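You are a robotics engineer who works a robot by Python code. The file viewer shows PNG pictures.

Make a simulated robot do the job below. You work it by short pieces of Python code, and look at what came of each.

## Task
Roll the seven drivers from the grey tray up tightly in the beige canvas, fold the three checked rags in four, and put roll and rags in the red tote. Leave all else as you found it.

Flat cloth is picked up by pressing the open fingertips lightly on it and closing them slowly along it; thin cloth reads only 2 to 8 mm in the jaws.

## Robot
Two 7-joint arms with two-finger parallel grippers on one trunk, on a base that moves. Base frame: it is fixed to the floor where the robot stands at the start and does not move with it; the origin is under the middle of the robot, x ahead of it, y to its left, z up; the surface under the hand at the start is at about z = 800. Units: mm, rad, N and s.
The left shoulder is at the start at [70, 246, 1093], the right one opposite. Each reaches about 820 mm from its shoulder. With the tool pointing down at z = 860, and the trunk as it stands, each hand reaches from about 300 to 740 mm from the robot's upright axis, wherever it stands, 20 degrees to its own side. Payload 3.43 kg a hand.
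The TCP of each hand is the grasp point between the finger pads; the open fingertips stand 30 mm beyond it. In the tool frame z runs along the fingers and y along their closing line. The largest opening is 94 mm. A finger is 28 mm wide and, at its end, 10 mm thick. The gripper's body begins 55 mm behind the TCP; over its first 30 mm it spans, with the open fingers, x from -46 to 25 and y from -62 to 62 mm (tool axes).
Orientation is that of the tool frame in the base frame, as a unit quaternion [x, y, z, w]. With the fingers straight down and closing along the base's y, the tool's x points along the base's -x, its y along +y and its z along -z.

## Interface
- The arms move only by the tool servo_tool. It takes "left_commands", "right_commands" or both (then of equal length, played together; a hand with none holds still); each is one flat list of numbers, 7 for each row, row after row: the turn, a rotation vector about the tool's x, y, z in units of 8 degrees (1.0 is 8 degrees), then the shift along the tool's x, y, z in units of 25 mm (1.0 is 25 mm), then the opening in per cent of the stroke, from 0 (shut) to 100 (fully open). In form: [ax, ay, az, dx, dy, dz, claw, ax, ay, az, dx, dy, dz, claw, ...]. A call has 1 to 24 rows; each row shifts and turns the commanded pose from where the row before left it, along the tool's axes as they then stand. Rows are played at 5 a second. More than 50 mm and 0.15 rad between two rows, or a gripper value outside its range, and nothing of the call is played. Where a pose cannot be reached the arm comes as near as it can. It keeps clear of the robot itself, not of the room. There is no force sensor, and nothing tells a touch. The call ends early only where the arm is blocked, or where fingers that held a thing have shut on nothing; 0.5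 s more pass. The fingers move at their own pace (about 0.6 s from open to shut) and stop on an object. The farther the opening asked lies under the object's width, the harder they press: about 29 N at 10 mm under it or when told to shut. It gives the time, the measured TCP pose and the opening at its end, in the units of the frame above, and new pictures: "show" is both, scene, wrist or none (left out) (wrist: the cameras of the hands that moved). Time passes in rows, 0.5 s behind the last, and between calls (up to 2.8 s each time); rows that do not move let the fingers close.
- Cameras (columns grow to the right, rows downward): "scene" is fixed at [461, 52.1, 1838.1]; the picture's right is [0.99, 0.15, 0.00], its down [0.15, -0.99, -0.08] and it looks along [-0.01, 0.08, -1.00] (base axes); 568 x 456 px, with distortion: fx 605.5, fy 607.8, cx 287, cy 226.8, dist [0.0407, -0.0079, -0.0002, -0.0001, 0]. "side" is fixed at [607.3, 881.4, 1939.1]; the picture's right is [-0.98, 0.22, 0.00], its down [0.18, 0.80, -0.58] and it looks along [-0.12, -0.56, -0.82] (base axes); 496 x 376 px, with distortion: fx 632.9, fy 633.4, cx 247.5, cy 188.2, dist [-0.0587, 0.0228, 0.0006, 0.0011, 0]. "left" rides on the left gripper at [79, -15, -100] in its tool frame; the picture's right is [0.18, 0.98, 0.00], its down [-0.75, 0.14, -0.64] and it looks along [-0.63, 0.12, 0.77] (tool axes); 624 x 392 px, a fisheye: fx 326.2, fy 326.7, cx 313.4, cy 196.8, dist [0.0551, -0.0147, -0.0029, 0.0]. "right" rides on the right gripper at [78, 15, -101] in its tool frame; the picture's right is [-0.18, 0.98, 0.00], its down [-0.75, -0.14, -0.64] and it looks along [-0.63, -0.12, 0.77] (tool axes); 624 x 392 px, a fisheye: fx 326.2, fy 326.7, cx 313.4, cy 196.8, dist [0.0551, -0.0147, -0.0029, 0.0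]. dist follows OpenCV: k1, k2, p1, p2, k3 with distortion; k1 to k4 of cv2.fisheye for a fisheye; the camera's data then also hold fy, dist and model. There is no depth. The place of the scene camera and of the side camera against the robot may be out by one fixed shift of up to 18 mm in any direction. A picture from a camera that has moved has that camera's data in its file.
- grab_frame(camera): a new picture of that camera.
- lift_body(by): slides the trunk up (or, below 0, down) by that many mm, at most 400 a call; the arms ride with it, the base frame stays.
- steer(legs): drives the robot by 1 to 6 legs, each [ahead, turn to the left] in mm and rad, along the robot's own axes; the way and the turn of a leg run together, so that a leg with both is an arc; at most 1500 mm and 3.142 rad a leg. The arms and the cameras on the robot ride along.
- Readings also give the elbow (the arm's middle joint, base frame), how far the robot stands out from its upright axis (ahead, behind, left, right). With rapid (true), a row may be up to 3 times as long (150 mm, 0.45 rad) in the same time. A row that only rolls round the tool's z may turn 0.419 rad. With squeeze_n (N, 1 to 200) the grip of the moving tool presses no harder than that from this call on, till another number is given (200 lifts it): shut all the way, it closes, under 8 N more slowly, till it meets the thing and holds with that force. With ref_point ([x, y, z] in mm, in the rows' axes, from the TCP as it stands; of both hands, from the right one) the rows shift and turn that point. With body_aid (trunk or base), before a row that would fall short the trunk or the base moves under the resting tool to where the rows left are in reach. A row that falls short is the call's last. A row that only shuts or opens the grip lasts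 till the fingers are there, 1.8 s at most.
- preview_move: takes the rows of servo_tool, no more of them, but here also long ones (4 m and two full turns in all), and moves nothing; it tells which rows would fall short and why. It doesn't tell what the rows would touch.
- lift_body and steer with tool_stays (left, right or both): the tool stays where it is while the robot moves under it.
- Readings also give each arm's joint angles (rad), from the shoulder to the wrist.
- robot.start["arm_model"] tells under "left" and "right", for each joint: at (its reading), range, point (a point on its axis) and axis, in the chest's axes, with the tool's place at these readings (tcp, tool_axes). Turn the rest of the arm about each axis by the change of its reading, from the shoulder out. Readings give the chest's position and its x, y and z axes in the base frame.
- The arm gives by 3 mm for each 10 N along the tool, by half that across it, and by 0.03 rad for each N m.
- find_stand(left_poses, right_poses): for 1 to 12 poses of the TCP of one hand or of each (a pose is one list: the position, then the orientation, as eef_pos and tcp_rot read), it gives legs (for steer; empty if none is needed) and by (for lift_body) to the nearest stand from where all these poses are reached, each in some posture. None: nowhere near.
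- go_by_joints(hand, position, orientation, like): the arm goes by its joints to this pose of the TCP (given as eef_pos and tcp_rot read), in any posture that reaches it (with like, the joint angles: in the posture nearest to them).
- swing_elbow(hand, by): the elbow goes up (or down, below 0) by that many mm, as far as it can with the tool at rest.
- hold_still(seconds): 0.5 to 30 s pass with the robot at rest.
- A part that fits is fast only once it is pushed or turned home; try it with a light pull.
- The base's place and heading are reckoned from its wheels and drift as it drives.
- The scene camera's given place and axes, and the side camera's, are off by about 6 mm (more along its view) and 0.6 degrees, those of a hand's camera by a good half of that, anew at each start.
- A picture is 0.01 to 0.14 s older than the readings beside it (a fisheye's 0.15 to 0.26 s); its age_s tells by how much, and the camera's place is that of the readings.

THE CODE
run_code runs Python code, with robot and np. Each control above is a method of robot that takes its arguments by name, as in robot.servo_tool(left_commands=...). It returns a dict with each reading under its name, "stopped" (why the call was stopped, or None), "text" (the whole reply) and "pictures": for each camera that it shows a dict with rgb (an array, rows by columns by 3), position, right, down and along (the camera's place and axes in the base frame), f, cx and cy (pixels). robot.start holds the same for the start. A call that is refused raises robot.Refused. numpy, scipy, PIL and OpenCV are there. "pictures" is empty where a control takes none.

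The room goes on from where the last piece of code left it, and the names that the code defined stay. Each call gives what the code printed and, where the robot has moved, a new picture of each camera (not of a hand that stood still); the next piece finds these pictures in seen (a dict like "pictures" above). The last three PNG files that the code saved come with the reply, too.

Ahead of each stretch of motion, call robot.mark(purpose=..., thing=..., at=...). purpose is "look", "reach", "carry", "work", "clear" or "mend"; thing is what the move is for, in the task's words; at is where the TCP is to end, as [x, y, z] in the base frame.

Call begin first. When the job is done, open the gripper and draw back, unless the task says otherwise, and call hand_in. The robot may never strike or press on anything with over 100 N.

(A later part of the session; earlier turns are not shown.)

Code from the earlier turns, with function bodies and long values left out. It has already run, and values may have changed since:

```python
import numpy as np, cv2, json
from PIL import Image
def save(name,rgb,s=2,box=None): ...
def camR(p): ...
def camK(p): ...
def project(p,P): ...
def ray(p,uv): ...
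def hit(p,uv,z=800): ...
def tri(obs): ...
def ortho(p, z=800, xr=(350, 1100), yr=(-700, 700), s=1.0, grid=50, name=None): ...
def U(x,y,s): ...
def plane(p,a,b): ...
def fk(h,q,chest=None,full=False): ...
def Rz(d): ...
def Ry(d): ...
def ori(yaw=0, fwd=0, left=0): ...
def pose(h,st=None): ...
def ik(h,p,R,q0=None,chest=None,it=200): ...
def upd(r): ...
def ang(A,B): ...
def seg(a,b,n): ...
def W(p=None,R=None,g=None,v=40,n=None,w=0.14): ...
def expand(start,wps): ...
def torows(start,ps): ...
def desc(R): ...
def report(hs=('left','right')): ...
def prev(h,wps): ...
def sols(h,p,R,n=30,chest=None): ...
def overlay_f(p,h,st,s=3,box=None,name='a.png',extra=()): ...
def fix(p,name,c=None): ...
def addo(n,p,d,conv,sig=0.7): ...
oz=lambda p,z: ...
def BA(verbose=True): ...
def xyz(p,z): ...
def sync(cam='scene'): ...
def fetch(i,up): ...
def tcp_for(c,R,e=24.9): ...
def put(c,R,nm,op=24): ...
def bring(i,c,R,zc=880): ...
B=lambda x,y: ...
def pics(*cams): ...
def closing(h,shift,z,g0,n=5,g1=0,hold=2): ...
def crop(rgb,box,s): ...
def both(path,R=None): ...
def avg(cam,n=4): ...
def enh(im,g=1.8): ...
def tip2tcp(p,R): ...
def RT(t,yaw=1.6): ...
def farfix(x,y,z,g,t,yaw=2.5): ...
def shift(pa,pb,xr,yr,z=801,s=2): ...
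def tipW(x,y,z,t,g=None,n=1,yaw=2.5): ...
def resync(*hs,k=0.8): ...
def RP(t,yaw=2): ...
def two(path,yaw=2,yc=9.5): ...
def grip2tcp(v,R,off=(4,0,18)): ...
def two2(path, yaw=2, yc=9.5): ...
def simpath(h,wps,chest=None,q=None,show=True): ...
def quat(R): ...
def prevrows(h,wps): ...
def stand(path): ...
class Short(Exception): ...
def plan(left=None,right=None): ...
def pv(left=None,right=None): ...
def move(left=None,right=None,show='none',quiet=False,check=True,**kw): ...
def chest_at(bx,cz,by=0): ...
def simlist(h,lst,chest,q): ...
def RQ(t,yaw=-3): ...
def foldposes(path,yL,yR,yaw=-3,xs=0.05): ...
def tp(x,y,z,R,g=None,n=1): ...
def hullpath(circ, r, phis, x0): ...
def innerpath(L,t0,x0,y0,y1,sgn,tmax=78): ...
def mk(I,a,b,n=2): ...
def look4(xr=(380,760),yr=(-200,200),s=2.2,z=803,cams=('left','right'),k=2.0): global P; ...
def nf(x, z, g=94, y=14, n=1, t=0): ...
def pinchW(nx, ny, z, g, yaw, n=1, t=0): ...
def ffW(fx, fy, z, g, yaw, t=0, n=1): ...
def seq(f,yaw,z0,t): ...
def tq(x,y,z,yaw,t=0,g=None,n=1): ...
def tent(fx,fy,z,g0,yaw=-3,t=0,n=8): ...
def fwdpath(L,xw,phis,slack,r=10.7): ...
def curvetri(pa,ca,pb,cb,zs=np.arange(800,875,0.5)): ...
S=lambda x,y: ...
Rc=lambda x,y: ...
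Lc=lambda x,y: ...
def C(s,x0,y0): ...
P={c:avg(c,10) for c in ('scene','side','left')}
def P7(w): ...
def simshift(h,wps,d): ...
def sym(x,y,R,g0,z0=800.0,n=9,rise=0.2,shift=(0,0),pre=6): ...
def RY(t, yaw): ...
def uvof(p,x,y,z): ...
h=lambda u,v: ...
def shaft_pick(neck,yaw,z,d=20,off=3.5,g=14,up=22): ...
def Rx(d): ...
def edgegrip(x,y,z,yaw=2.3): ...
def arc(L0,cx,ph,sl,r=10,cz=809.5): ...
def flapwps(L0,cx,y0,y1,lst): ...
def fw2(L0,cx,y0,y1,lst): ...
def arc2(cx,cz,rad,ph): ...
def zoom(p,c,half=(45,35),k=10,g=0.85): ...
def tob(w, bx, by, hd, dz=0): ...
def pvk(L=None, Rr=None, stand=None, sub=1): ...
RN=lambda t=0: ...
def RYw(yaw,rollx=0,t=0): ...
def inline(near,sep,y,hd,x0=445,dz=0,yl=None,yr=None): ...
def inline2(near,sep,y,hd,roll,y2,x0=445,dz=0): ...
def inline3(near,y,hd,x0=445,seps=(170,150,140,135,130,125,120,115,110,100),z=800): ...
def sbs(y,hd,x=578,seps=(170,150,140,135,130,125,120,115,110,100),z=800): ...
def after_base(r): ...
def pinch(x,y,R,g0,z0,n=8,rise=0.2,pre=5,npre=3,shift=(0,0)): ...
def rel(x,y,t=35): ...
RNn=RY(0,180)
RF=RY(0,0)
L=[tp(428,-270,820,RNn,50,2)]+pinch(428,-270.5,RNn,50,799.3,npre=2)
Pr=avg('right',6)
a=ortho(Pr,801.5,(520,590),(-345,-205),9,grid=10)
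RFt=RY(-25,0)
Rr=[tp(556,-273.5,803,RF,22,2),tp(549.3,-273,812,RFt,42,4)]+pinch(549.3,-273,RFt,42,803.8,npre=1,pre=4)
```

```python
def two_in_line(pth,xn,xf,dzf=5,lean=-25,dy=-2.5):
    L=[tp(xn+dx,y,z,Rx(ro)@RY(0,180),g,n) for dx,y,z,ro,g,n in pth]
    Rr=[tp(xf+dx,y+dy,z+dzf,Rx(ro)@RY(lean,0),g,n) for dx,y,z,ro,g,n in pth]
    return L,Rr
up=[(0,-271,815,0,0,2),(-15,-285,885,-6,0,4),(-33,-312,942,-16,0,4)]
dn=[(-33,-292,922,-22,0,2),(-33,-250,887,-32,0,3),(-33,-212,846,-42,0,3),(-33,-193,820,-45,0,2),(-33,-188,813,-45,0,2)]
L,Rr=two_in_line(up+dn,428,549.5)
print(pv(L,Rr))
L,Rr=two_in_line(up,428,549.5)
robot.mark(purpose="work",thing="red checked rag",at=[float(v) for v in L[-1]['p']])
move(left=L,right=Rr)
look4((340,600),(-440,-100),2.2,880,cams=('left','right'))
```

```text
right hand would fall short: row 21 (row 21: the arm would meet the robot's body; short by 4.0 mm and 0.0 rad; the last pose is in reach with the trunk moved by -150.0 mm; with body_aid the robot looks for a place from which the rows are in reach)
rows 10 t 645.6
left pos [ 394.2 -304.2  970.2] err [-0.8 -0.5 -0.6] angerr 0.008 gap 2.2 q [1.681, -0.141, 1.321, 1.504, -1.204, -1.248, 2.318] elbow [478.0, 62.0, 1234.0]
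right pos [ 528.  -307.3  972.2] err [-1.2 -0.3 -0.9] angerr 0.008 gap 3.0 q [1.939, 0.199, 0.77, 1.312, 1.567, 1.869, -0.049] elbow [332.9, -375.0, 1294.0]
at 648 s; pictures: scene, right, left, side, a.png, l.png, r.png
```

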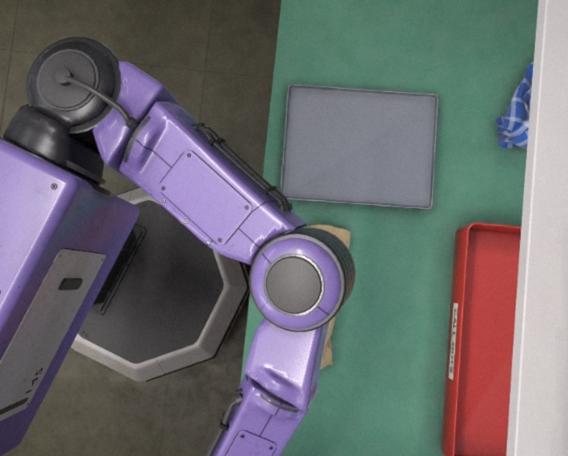

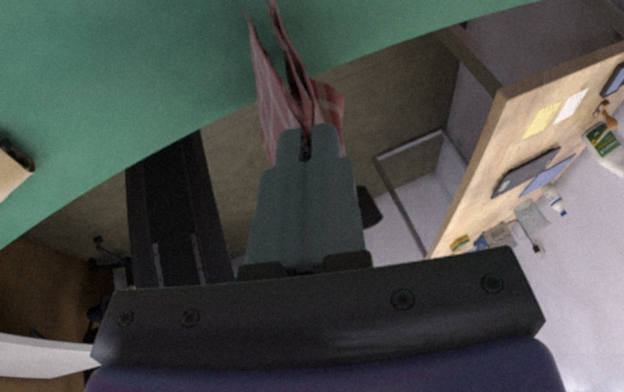

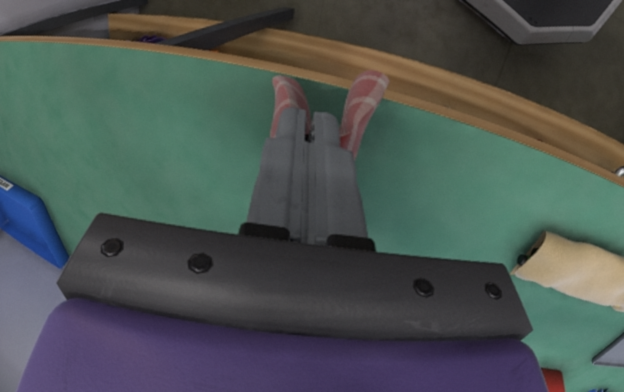

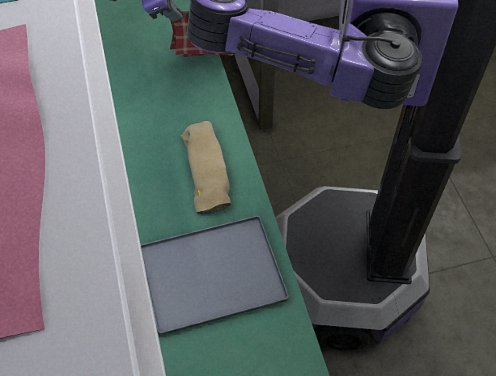

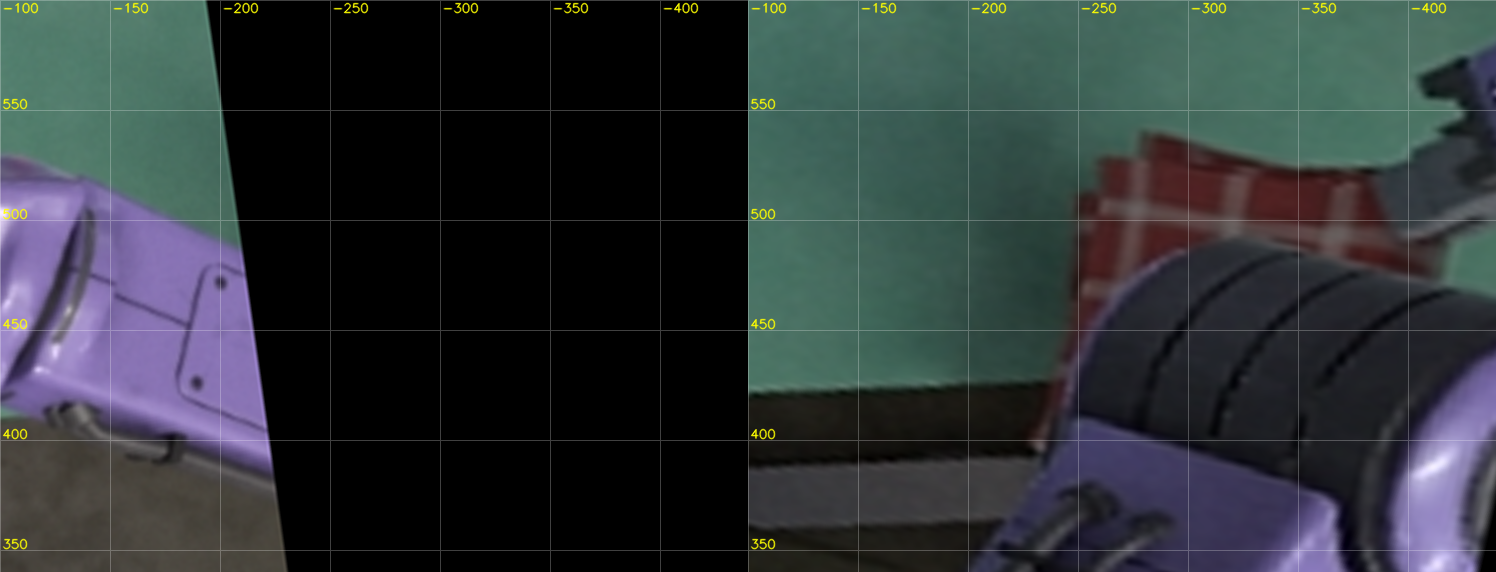

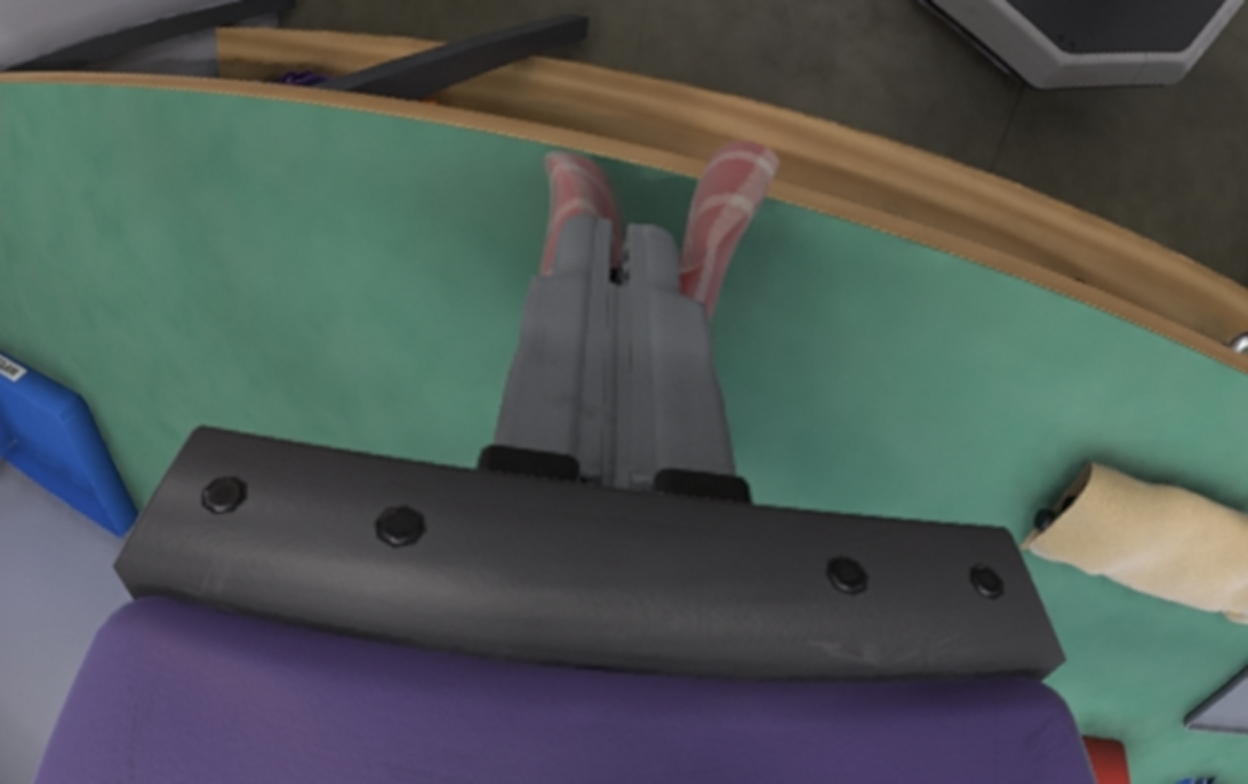

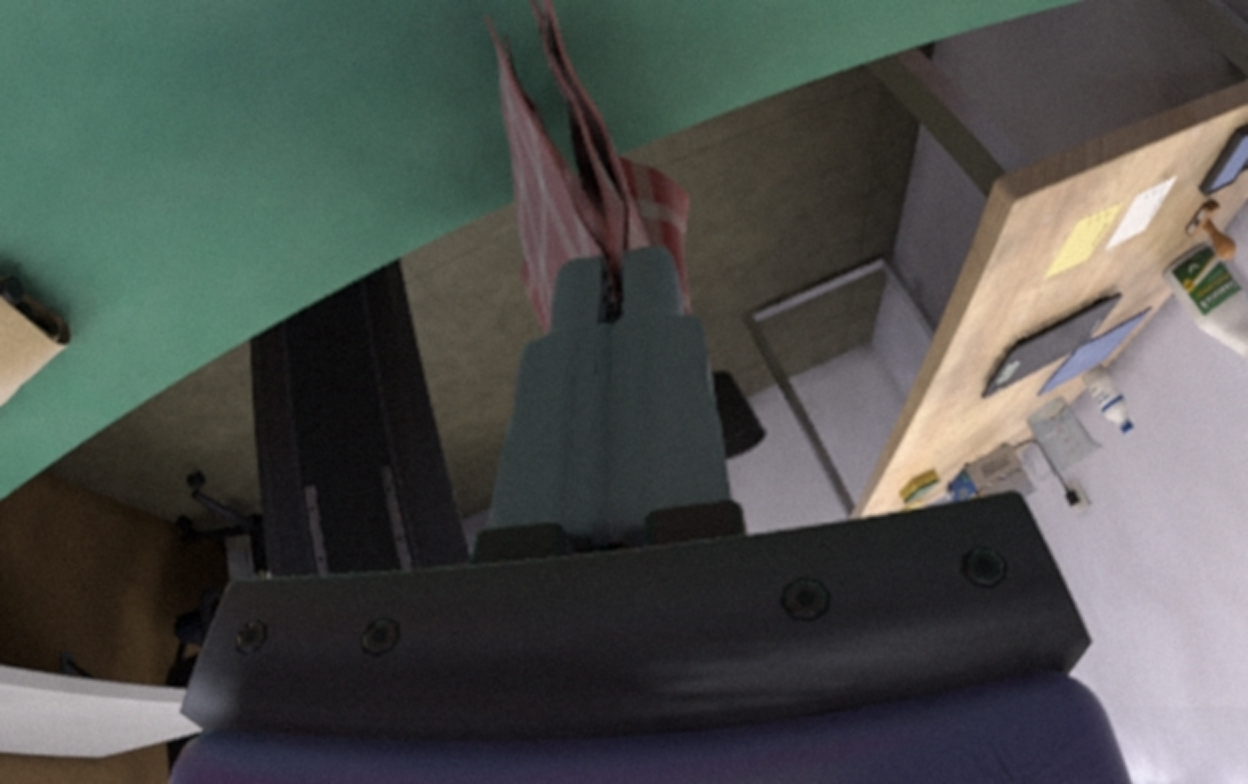

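```python
def onsphere(p,uv,c,L):
    d=ray(p,uv)[0];d=d/np.linalg.norm(d);o=p['position']-np.array(c);b=o@d;disc=b*b-(o@o-L*L)
    return p['position']+d*(-b+np.sqrt(max(disc,0)))
tl=pose('left')[0]+30*pose('left')[1][:,2];tr=pose('right')[0]+30*pose('right')[1][:,2];print(tl,tr)
for uv in [(770,152),(550,157)]: print('near',np.round(onsphere(P['left'],h(*uv),tl,122)))
for uv in [(488,18),(535,0)]: print('far',np.round(onsphere(P['right'],h(*uv),tr,126)))
Ps=avg('side',8)
Image.fromarray(zoom(Ps,(460,-290,850),(45,32),k=12)).save('b.png')
```

```text
[ 394.22446566 -312.28182405  941.30911006] [ 515.46186399 -314.65209865  945.95610946]
near [ 388. -285.  822.]
near [ 411. -367.  834.]
far [ 523. -311.  820.]
far [ 524. -328.  821.]
at 648 s; pictures: b.png
```

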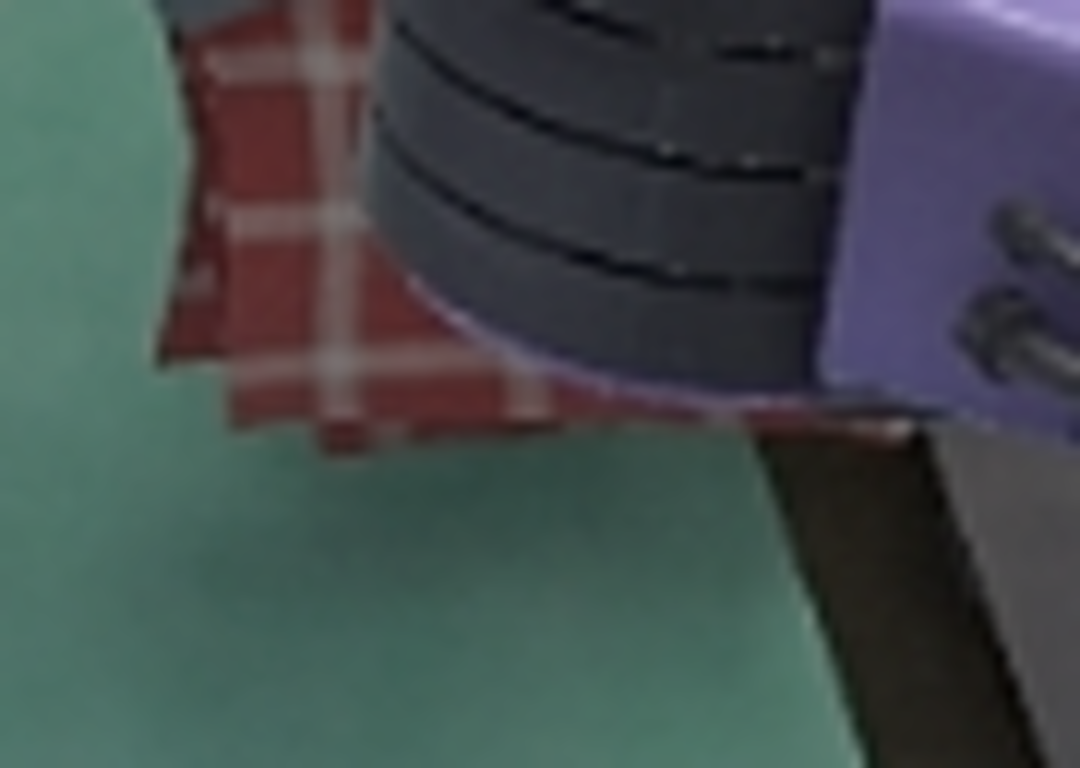

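```python
dn=[(-33,-303,930,-30,0,2),(-33,-270,912,-34,0,2),(-33,-240,882,-37,0,2),(-33,-208,845,-38,0,3),(-33,-190,820,-38,0,2),(-33,-182,811,-38,0,2)]
rl=[(-33,-174,812,-28,12,2),(-33,-154,809.5,-15,16,2),(-33,-138,812,-10,18,2),(-33,-135,850,-5,22,2)]
L,Rr=two_in_line(dn+rl,428,549.5)
t=pv(L,Rr);print(t)
if 'every row' in t:
    robot.mark(purpose="work",thing="red checked rag",at=[float(v) for v in L[5]['p']])
    move(left=L,right=Rr)
    look4((340,600),(-400,-100),2.5,805,cams=('left','right'))
```

```text
every row is in reach
rows 21 t 653.2
left pos [ 393.7 -133.   879.4] err [-1.3 -0.6 -0.5] angerr 0.007 gap 23.0 q [1.693, 0.176, 1.051, 1.976, -1.395, -1.171, 2.452] elbow [514.0, 150.0, 1233.0]
right pos [ 529.1 -135.4  881.7] err [-0.1 -0.3 -0.4] angerr 0.007 gap 21.8 q [1.513, -0.019, 1.133, 1.075, 1.374, 1.862, 0.138] elbow [365.0, -312.0, 1183.0]
at 653 s; pictures: scene, right, left, side, a.png, l.png, r.png
```

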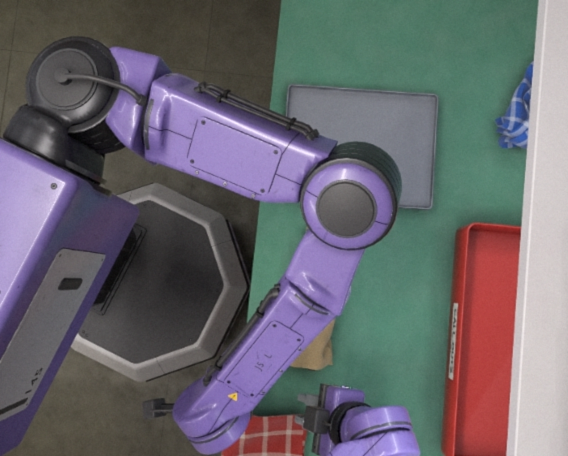

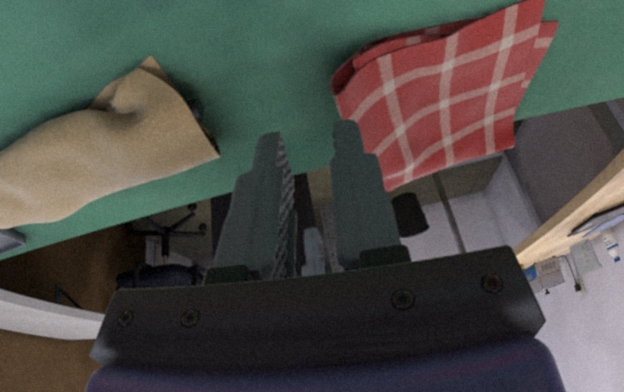

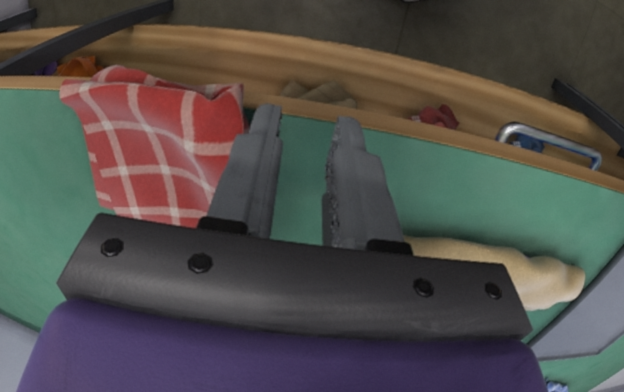

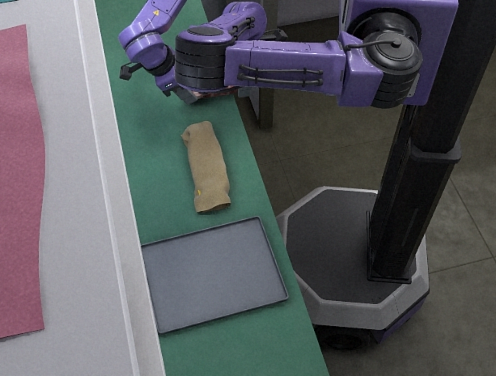

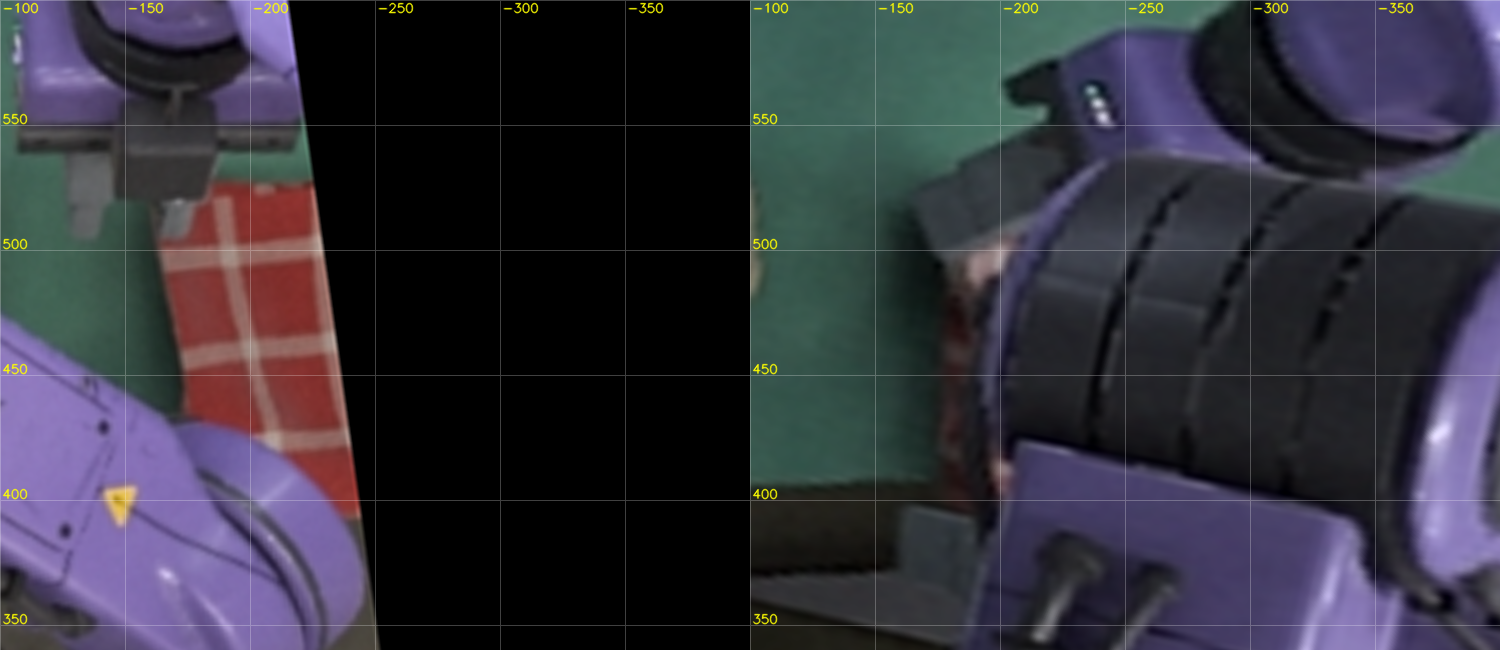

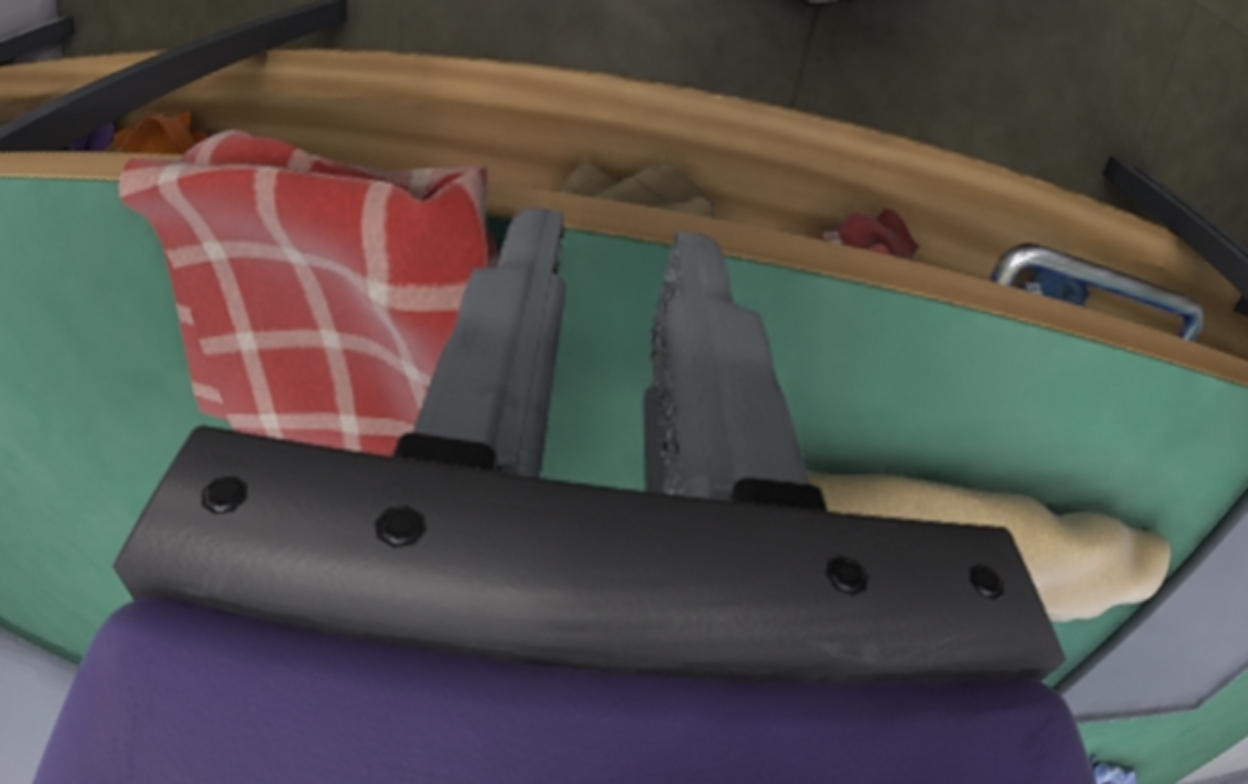

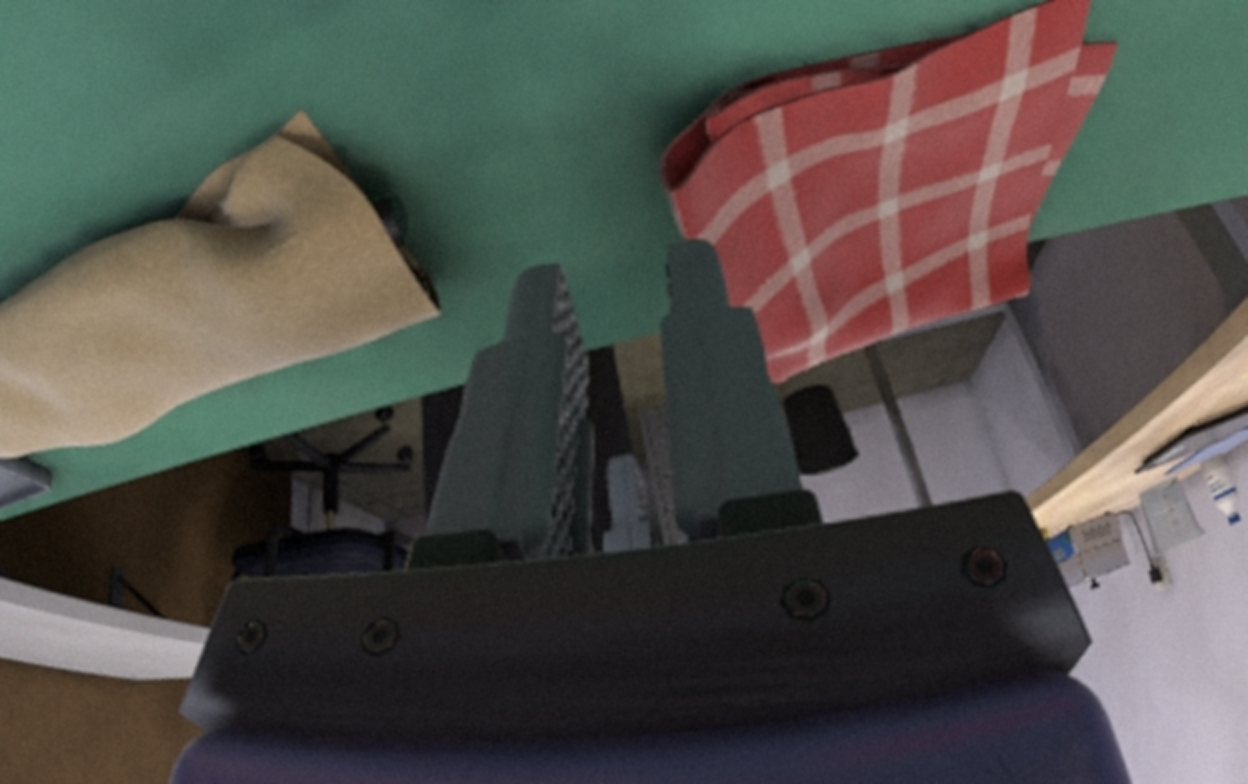

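```python
Pc=avg('scene',8)
a=ortho(Pc,815,(740,880),(300,560),4,grid=20)
Image.fromarray(a).save('b.png')
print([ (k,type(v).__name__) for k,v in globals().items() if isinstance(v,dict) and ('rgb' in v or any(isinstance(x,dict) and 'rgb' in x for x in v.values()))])
for w in ([tp(560,100,900,RY(10,140),46),tq(790,440,900,0,25,46),tq(800,400,802,0,20,46),tq(850,430,805,0,25,46),tq(900,430,805,0,35,46)],):
    simpath('left',w)
```

```text
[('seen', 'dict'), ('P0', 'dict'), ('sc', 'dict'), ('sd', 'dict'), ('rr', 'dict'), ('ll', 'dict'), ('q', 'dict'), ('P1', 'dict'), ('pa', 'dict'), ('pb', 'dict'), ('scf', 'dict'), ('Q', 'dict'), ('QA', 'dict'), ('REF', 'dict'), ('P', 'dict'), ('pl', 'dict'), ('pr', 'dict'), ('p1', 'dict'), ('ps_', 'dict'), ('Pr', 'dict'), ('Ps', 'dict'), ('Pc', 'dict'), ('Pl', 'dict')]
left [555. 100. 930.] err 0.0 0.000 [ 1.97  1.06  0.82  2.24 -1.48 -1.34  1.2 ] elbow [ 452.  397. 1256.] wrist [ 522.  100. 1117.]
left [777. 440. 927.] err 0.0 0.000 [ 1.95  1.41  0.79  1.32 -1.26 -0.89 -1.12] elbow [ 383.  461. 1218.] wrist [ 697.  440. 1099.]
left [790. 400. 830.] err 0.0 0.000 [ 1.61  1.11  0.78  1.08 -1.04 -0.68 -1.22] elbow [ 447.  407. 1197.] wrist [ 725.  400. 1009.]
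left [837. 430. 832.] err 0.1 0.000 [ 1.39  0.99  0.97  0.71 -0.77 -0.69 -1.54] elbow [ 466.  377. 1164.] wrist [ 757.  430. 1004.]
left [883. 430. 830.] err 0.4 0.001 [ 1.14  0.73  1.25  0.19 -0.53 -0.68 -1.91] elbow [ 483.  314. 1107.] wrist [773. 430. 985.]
at 653 s; pictures: b.png
```

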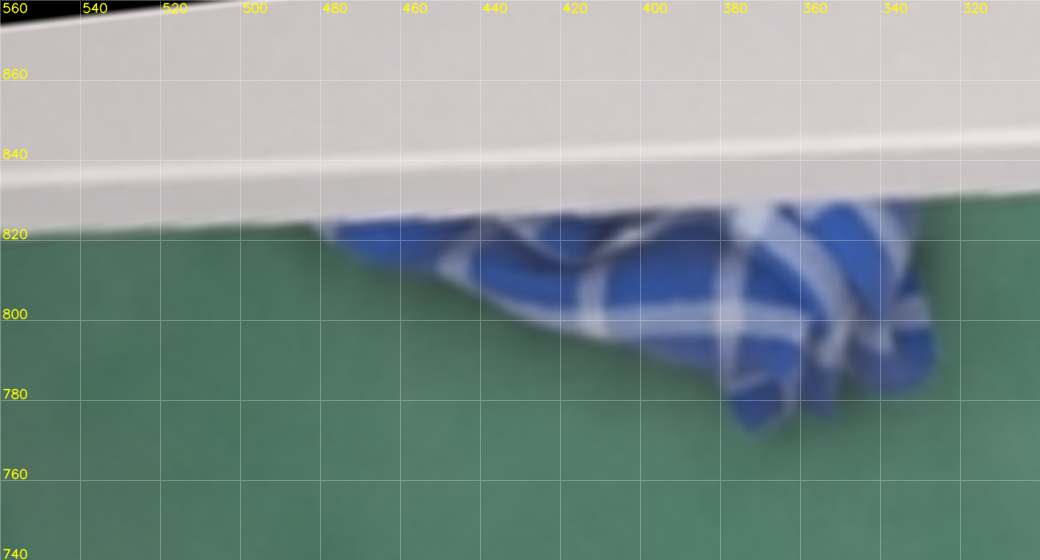

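```python
robot.mark(purpose="reach",thing="blue checked rag",at=[777,440,927])
L=[tp(430,-60,895,RY(5,165),40,3),tp(560,130,905,RY(12,135),46,5),tq(790,440,905,0,25,46,9)]
Rr=[tp(520,-150,890,RY(-18,5),30,3),tp(500,-220,925,RY(-5,40),46,5),tq(480,-290,935,0,8,46,9)]
move(left=L,right=Rr)
Pl=avg('left',4);Pr=avg('right',4);Ps=avg('side',6)
save('l.png',Pl['rgb'],2)
Image.fromarray(np.hstack([ortho(Pl,815,(740,980),(290,560),3,grid=20),cv2.resize(zoom(Ps,(460,-235,810),(45,36),k=10),(900,720))])).save('b.png')
```

```text
rows 17 t 657.2
left pos [774.3 440.7 935.9] err [-3.   0.7  3.7] angerr 0.003 gap 47.0 q [2.065, 1.428, 0.702, 1.346, -1.271, -0.922, -1.103] elbow [378.0, 464.0, 1219.0]
right pos [ 475.4 -290.   963.3] err [-0.4  0.  -1.4] angerr 0.004 gap 45.8 q [1.895, 0.833, 1.042, 2.061, 1.138, 1.335, -1.047] elbow [218.0, -507.0, 1265.0]
at 657 s; pictures: scene, right, left, side, l.png, b.png
```

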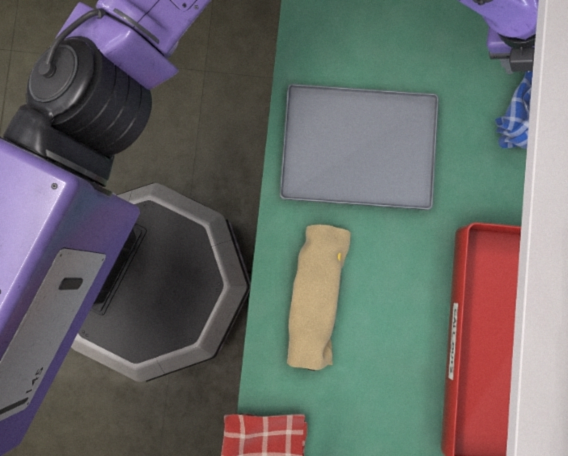

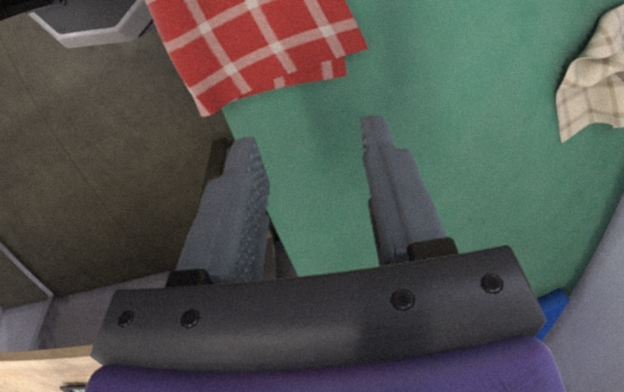

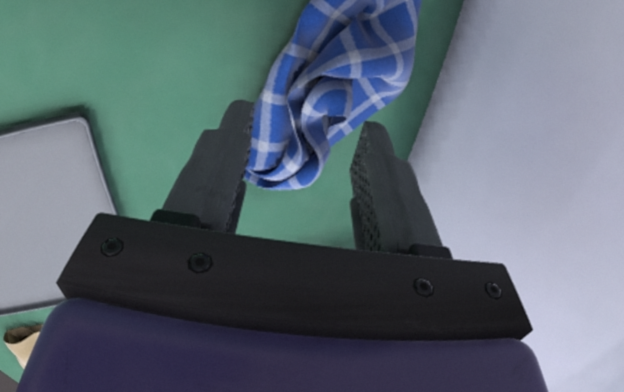

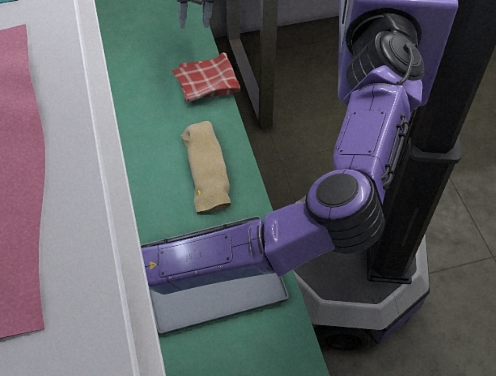

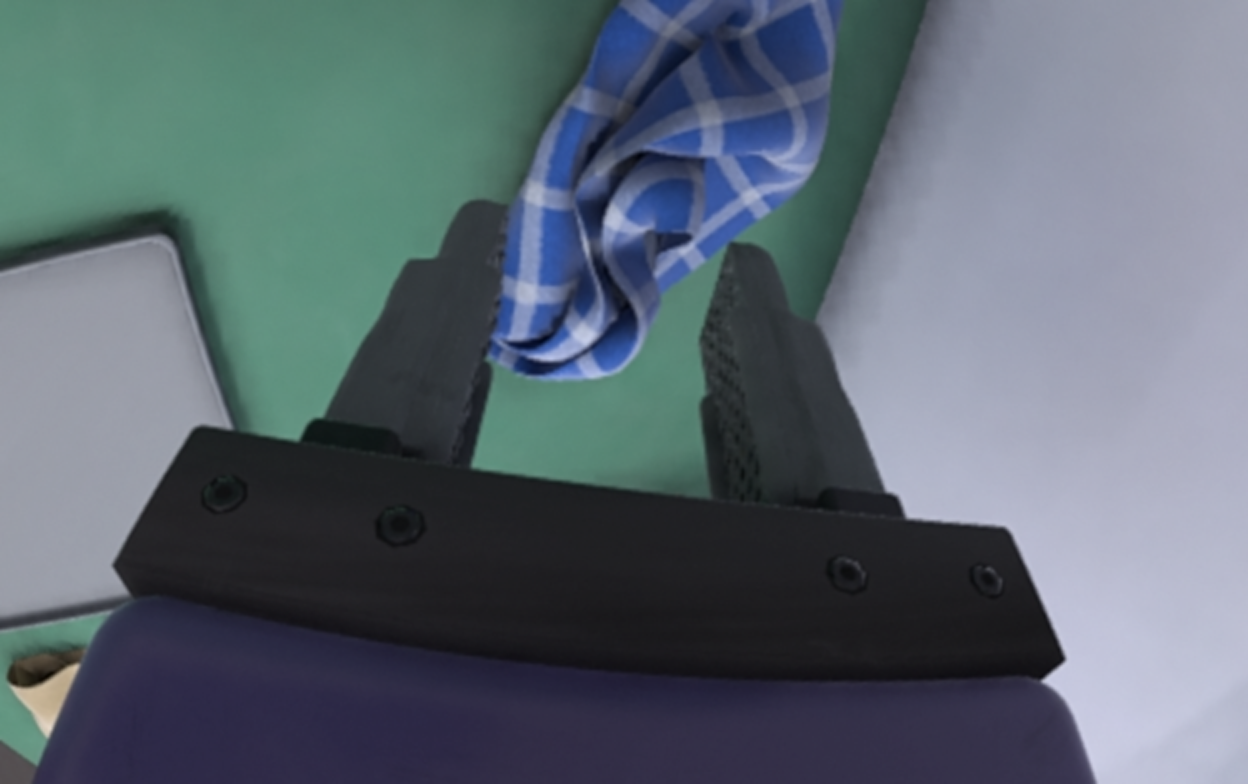

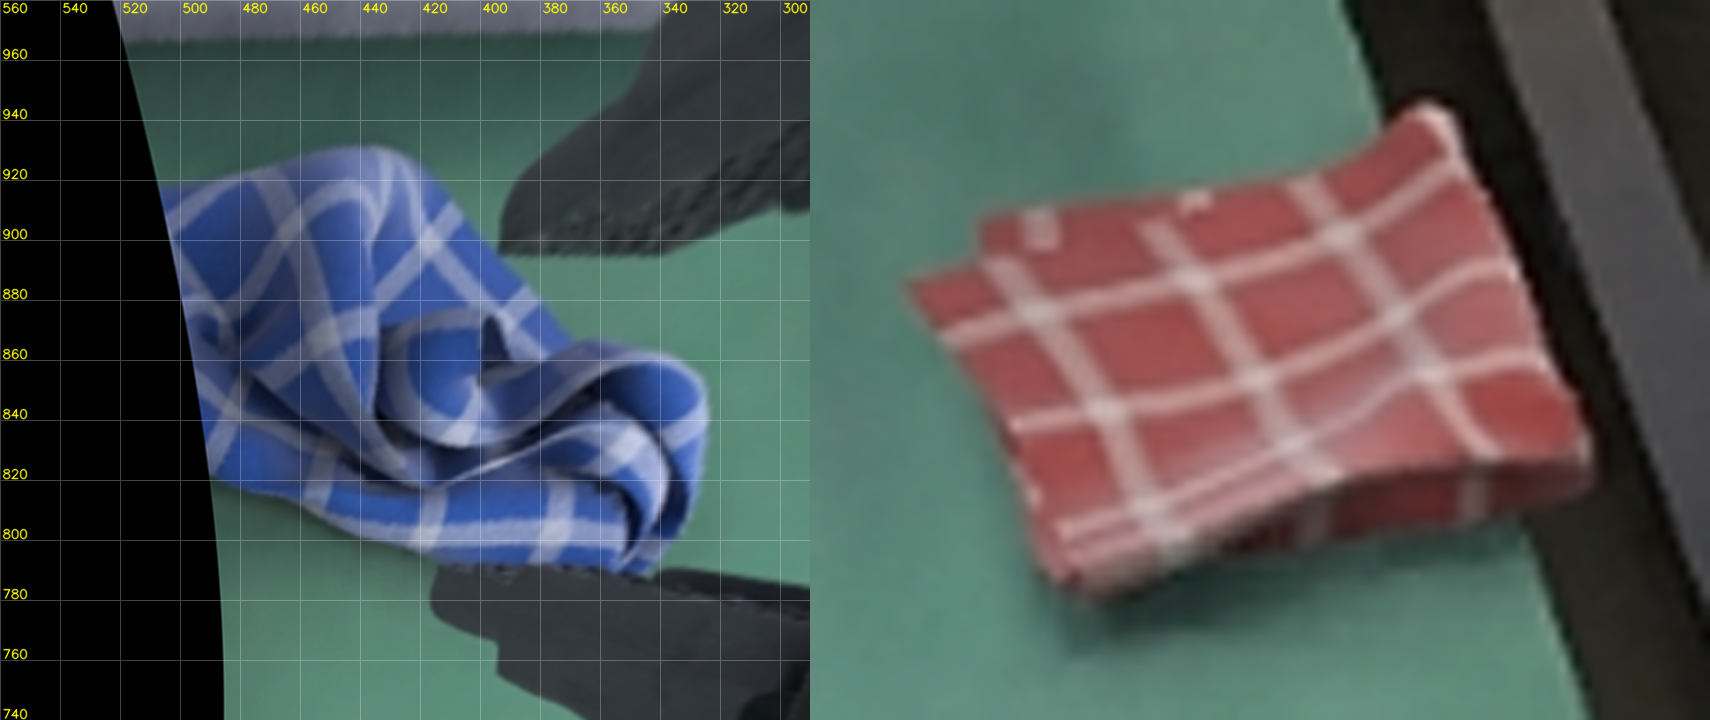

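```python
out=[]
for nm in ('P0','P1','Q','QA','REF','pa','pb','pl','pr','p1'):
    v=globals()[nm]
    items=[(nm,v)] if 'rgb' in v else [(nm+'.'+str(k),x) for k,x in v.items() if isinstance(x,dict) and 'rgb' in x]
    for n_,p_ in items:
        uv=project(p_,np.array([[850,450,810.]]))[0];H_,W_=p_['rgb'].shape[:2]
        ok=0<uv[0]<W_ and 0<uv[1]<H_
        if ok and 'scene' not in n_ and 'side' not in n_:
            px=p_['rgb'][int(uv[1]),int(uv[0])]
            print(n_,np.round(p_['position']),np.round(uv),px)
            if px[2]>px[0]+15: out.append(ortho(p_,815,(740,980),(290,620),2,grid=50))
if out: Image.fromarray(np.hstack(out[:3])).save('b.png')
Pc=avg('scene',8)
Image.fromarray(np.hstack([zoom(Pc,(800,380,810),(30,40),k=12,g=0.7),cv2.resize(np.clip((Pl['rgb'][0:200,235:425]/255.)**0.75*255,0,255).astype(np.uint8),(912,960),interpolation=cv2.INTER_CUBIC)])).save('c.png')
```

```text
at 657 s; pictures: c.png
```

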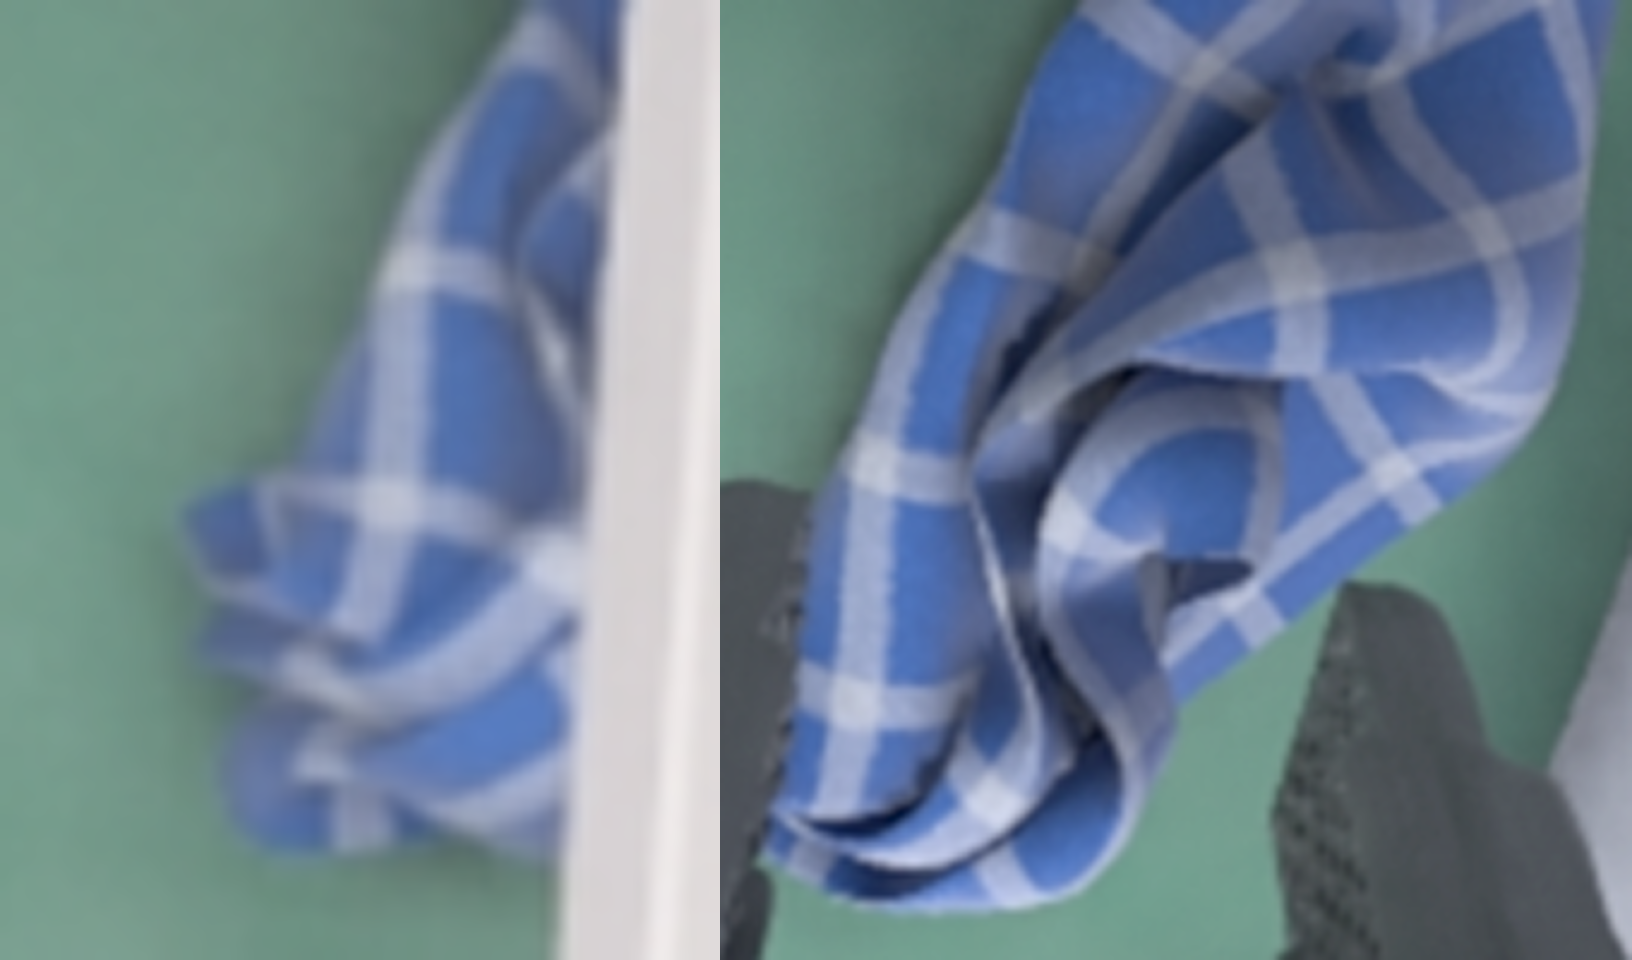

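```python
L=[tq(815,508,900,0,25,46,4)]
simpath('left',L)
robot.mark(purpose="look",thing="blue checked rag",at=[float(v) for v in L[-1]['p']])
Pl0=Pl
move(left=L)
Pl=avg('left',4)
save('l.png',np.clip((Pl['rgb']/255.)**0.8*255,0,255).astype(np.uint8),2)
Image.fromarray(ortho(Pl,808,(760,980),(380,620),4,grid=20)).save('b.png')
```

```text
left [802. 508. 927.] err 0.0 0.000 [ 1.83  1.27  0.76  0.94 -0.84 -0.87 -1.53] elbow [ 415.  438. 1217.] wrist [ 722.  508. 1099.]
rows 4 t 658.7
left pos [799.6 508.4 931.2] err [-2.7  0.4  4. ] angerr 0.006 gap 47.0 q [1.868, 1.292, 0.744, 0.97, -0.871, -0.867, -1.511] elbow [410.0, 442.0, 1219.0]
at 659 s; pictures: scene, left, side, l.png, b.png
```

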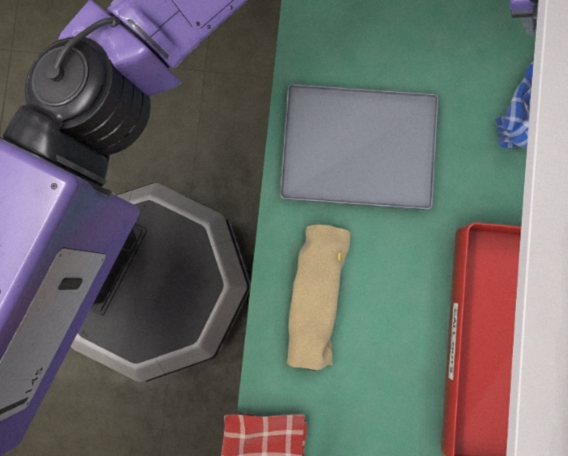

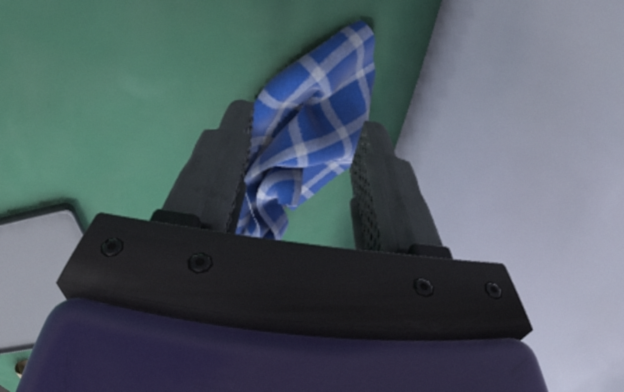

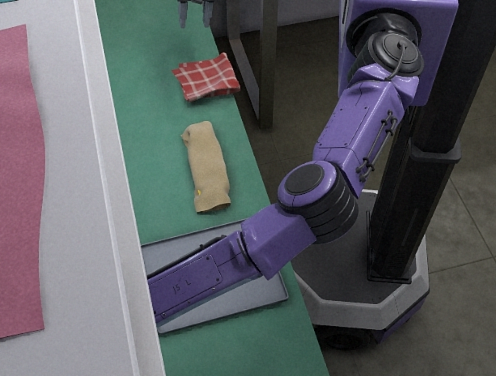

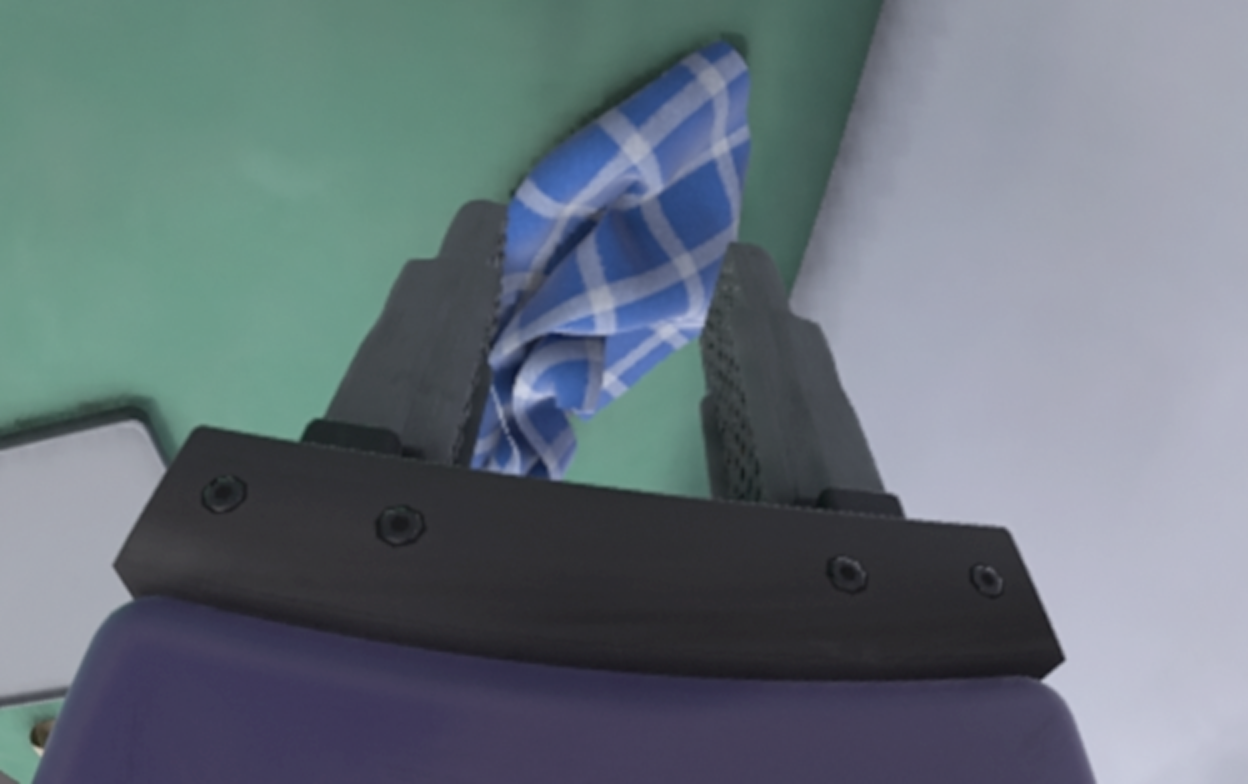

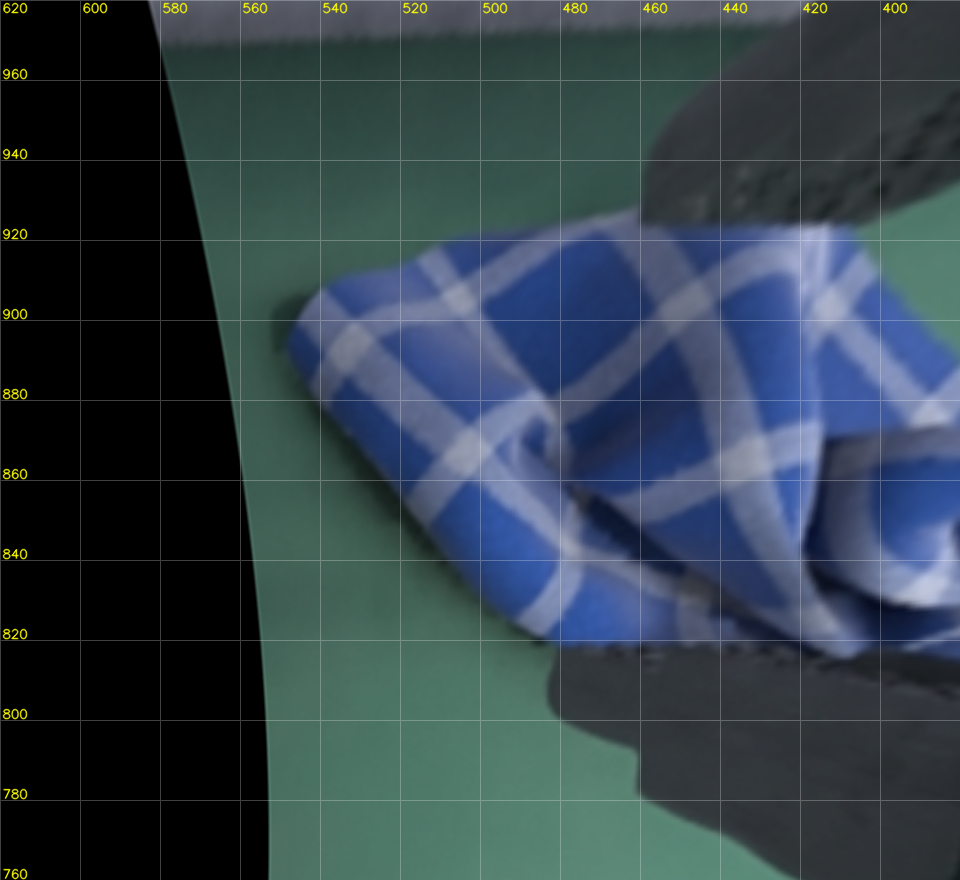

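```python
resync('left',k=1)
L=[tq(790,430,885,0,22,46,3),tq(757,368,858,0,18,46,4)]
robot.mark(purpose="reach",thing="blue checked rag",at=[float(v) for v in L[-1]['p']])
Pl1=Pl
move(left=L)
Pl=avg('left',5)
save('l.png',np.clip((Pl['rgb']/255.)**0.8*255,0,255).astype(np.uint8),2)
Image.fromarray(cv2.resize(np.clip((Pl['rgb'][0:170,220:440]/255.)**0.7*255,0,255).astype(np.uint8),None,fx=6,fy=6,interpolation=cv2.INTER_CUBIC)).save('c.png')
```

```text
rows 7 t 660.7
left pos [747.6 368.3 885.8] err [-0.1  0.3 -0.7] angerr 0.007 gap 47.0 q [1.988, 1.307, 0.632, 1.47, -1.328, -0.89, -0.853] elbow [404.0, 447.0, 1227.0]
at 661 s; pictures: scene, left, side, l.png, c.png
```

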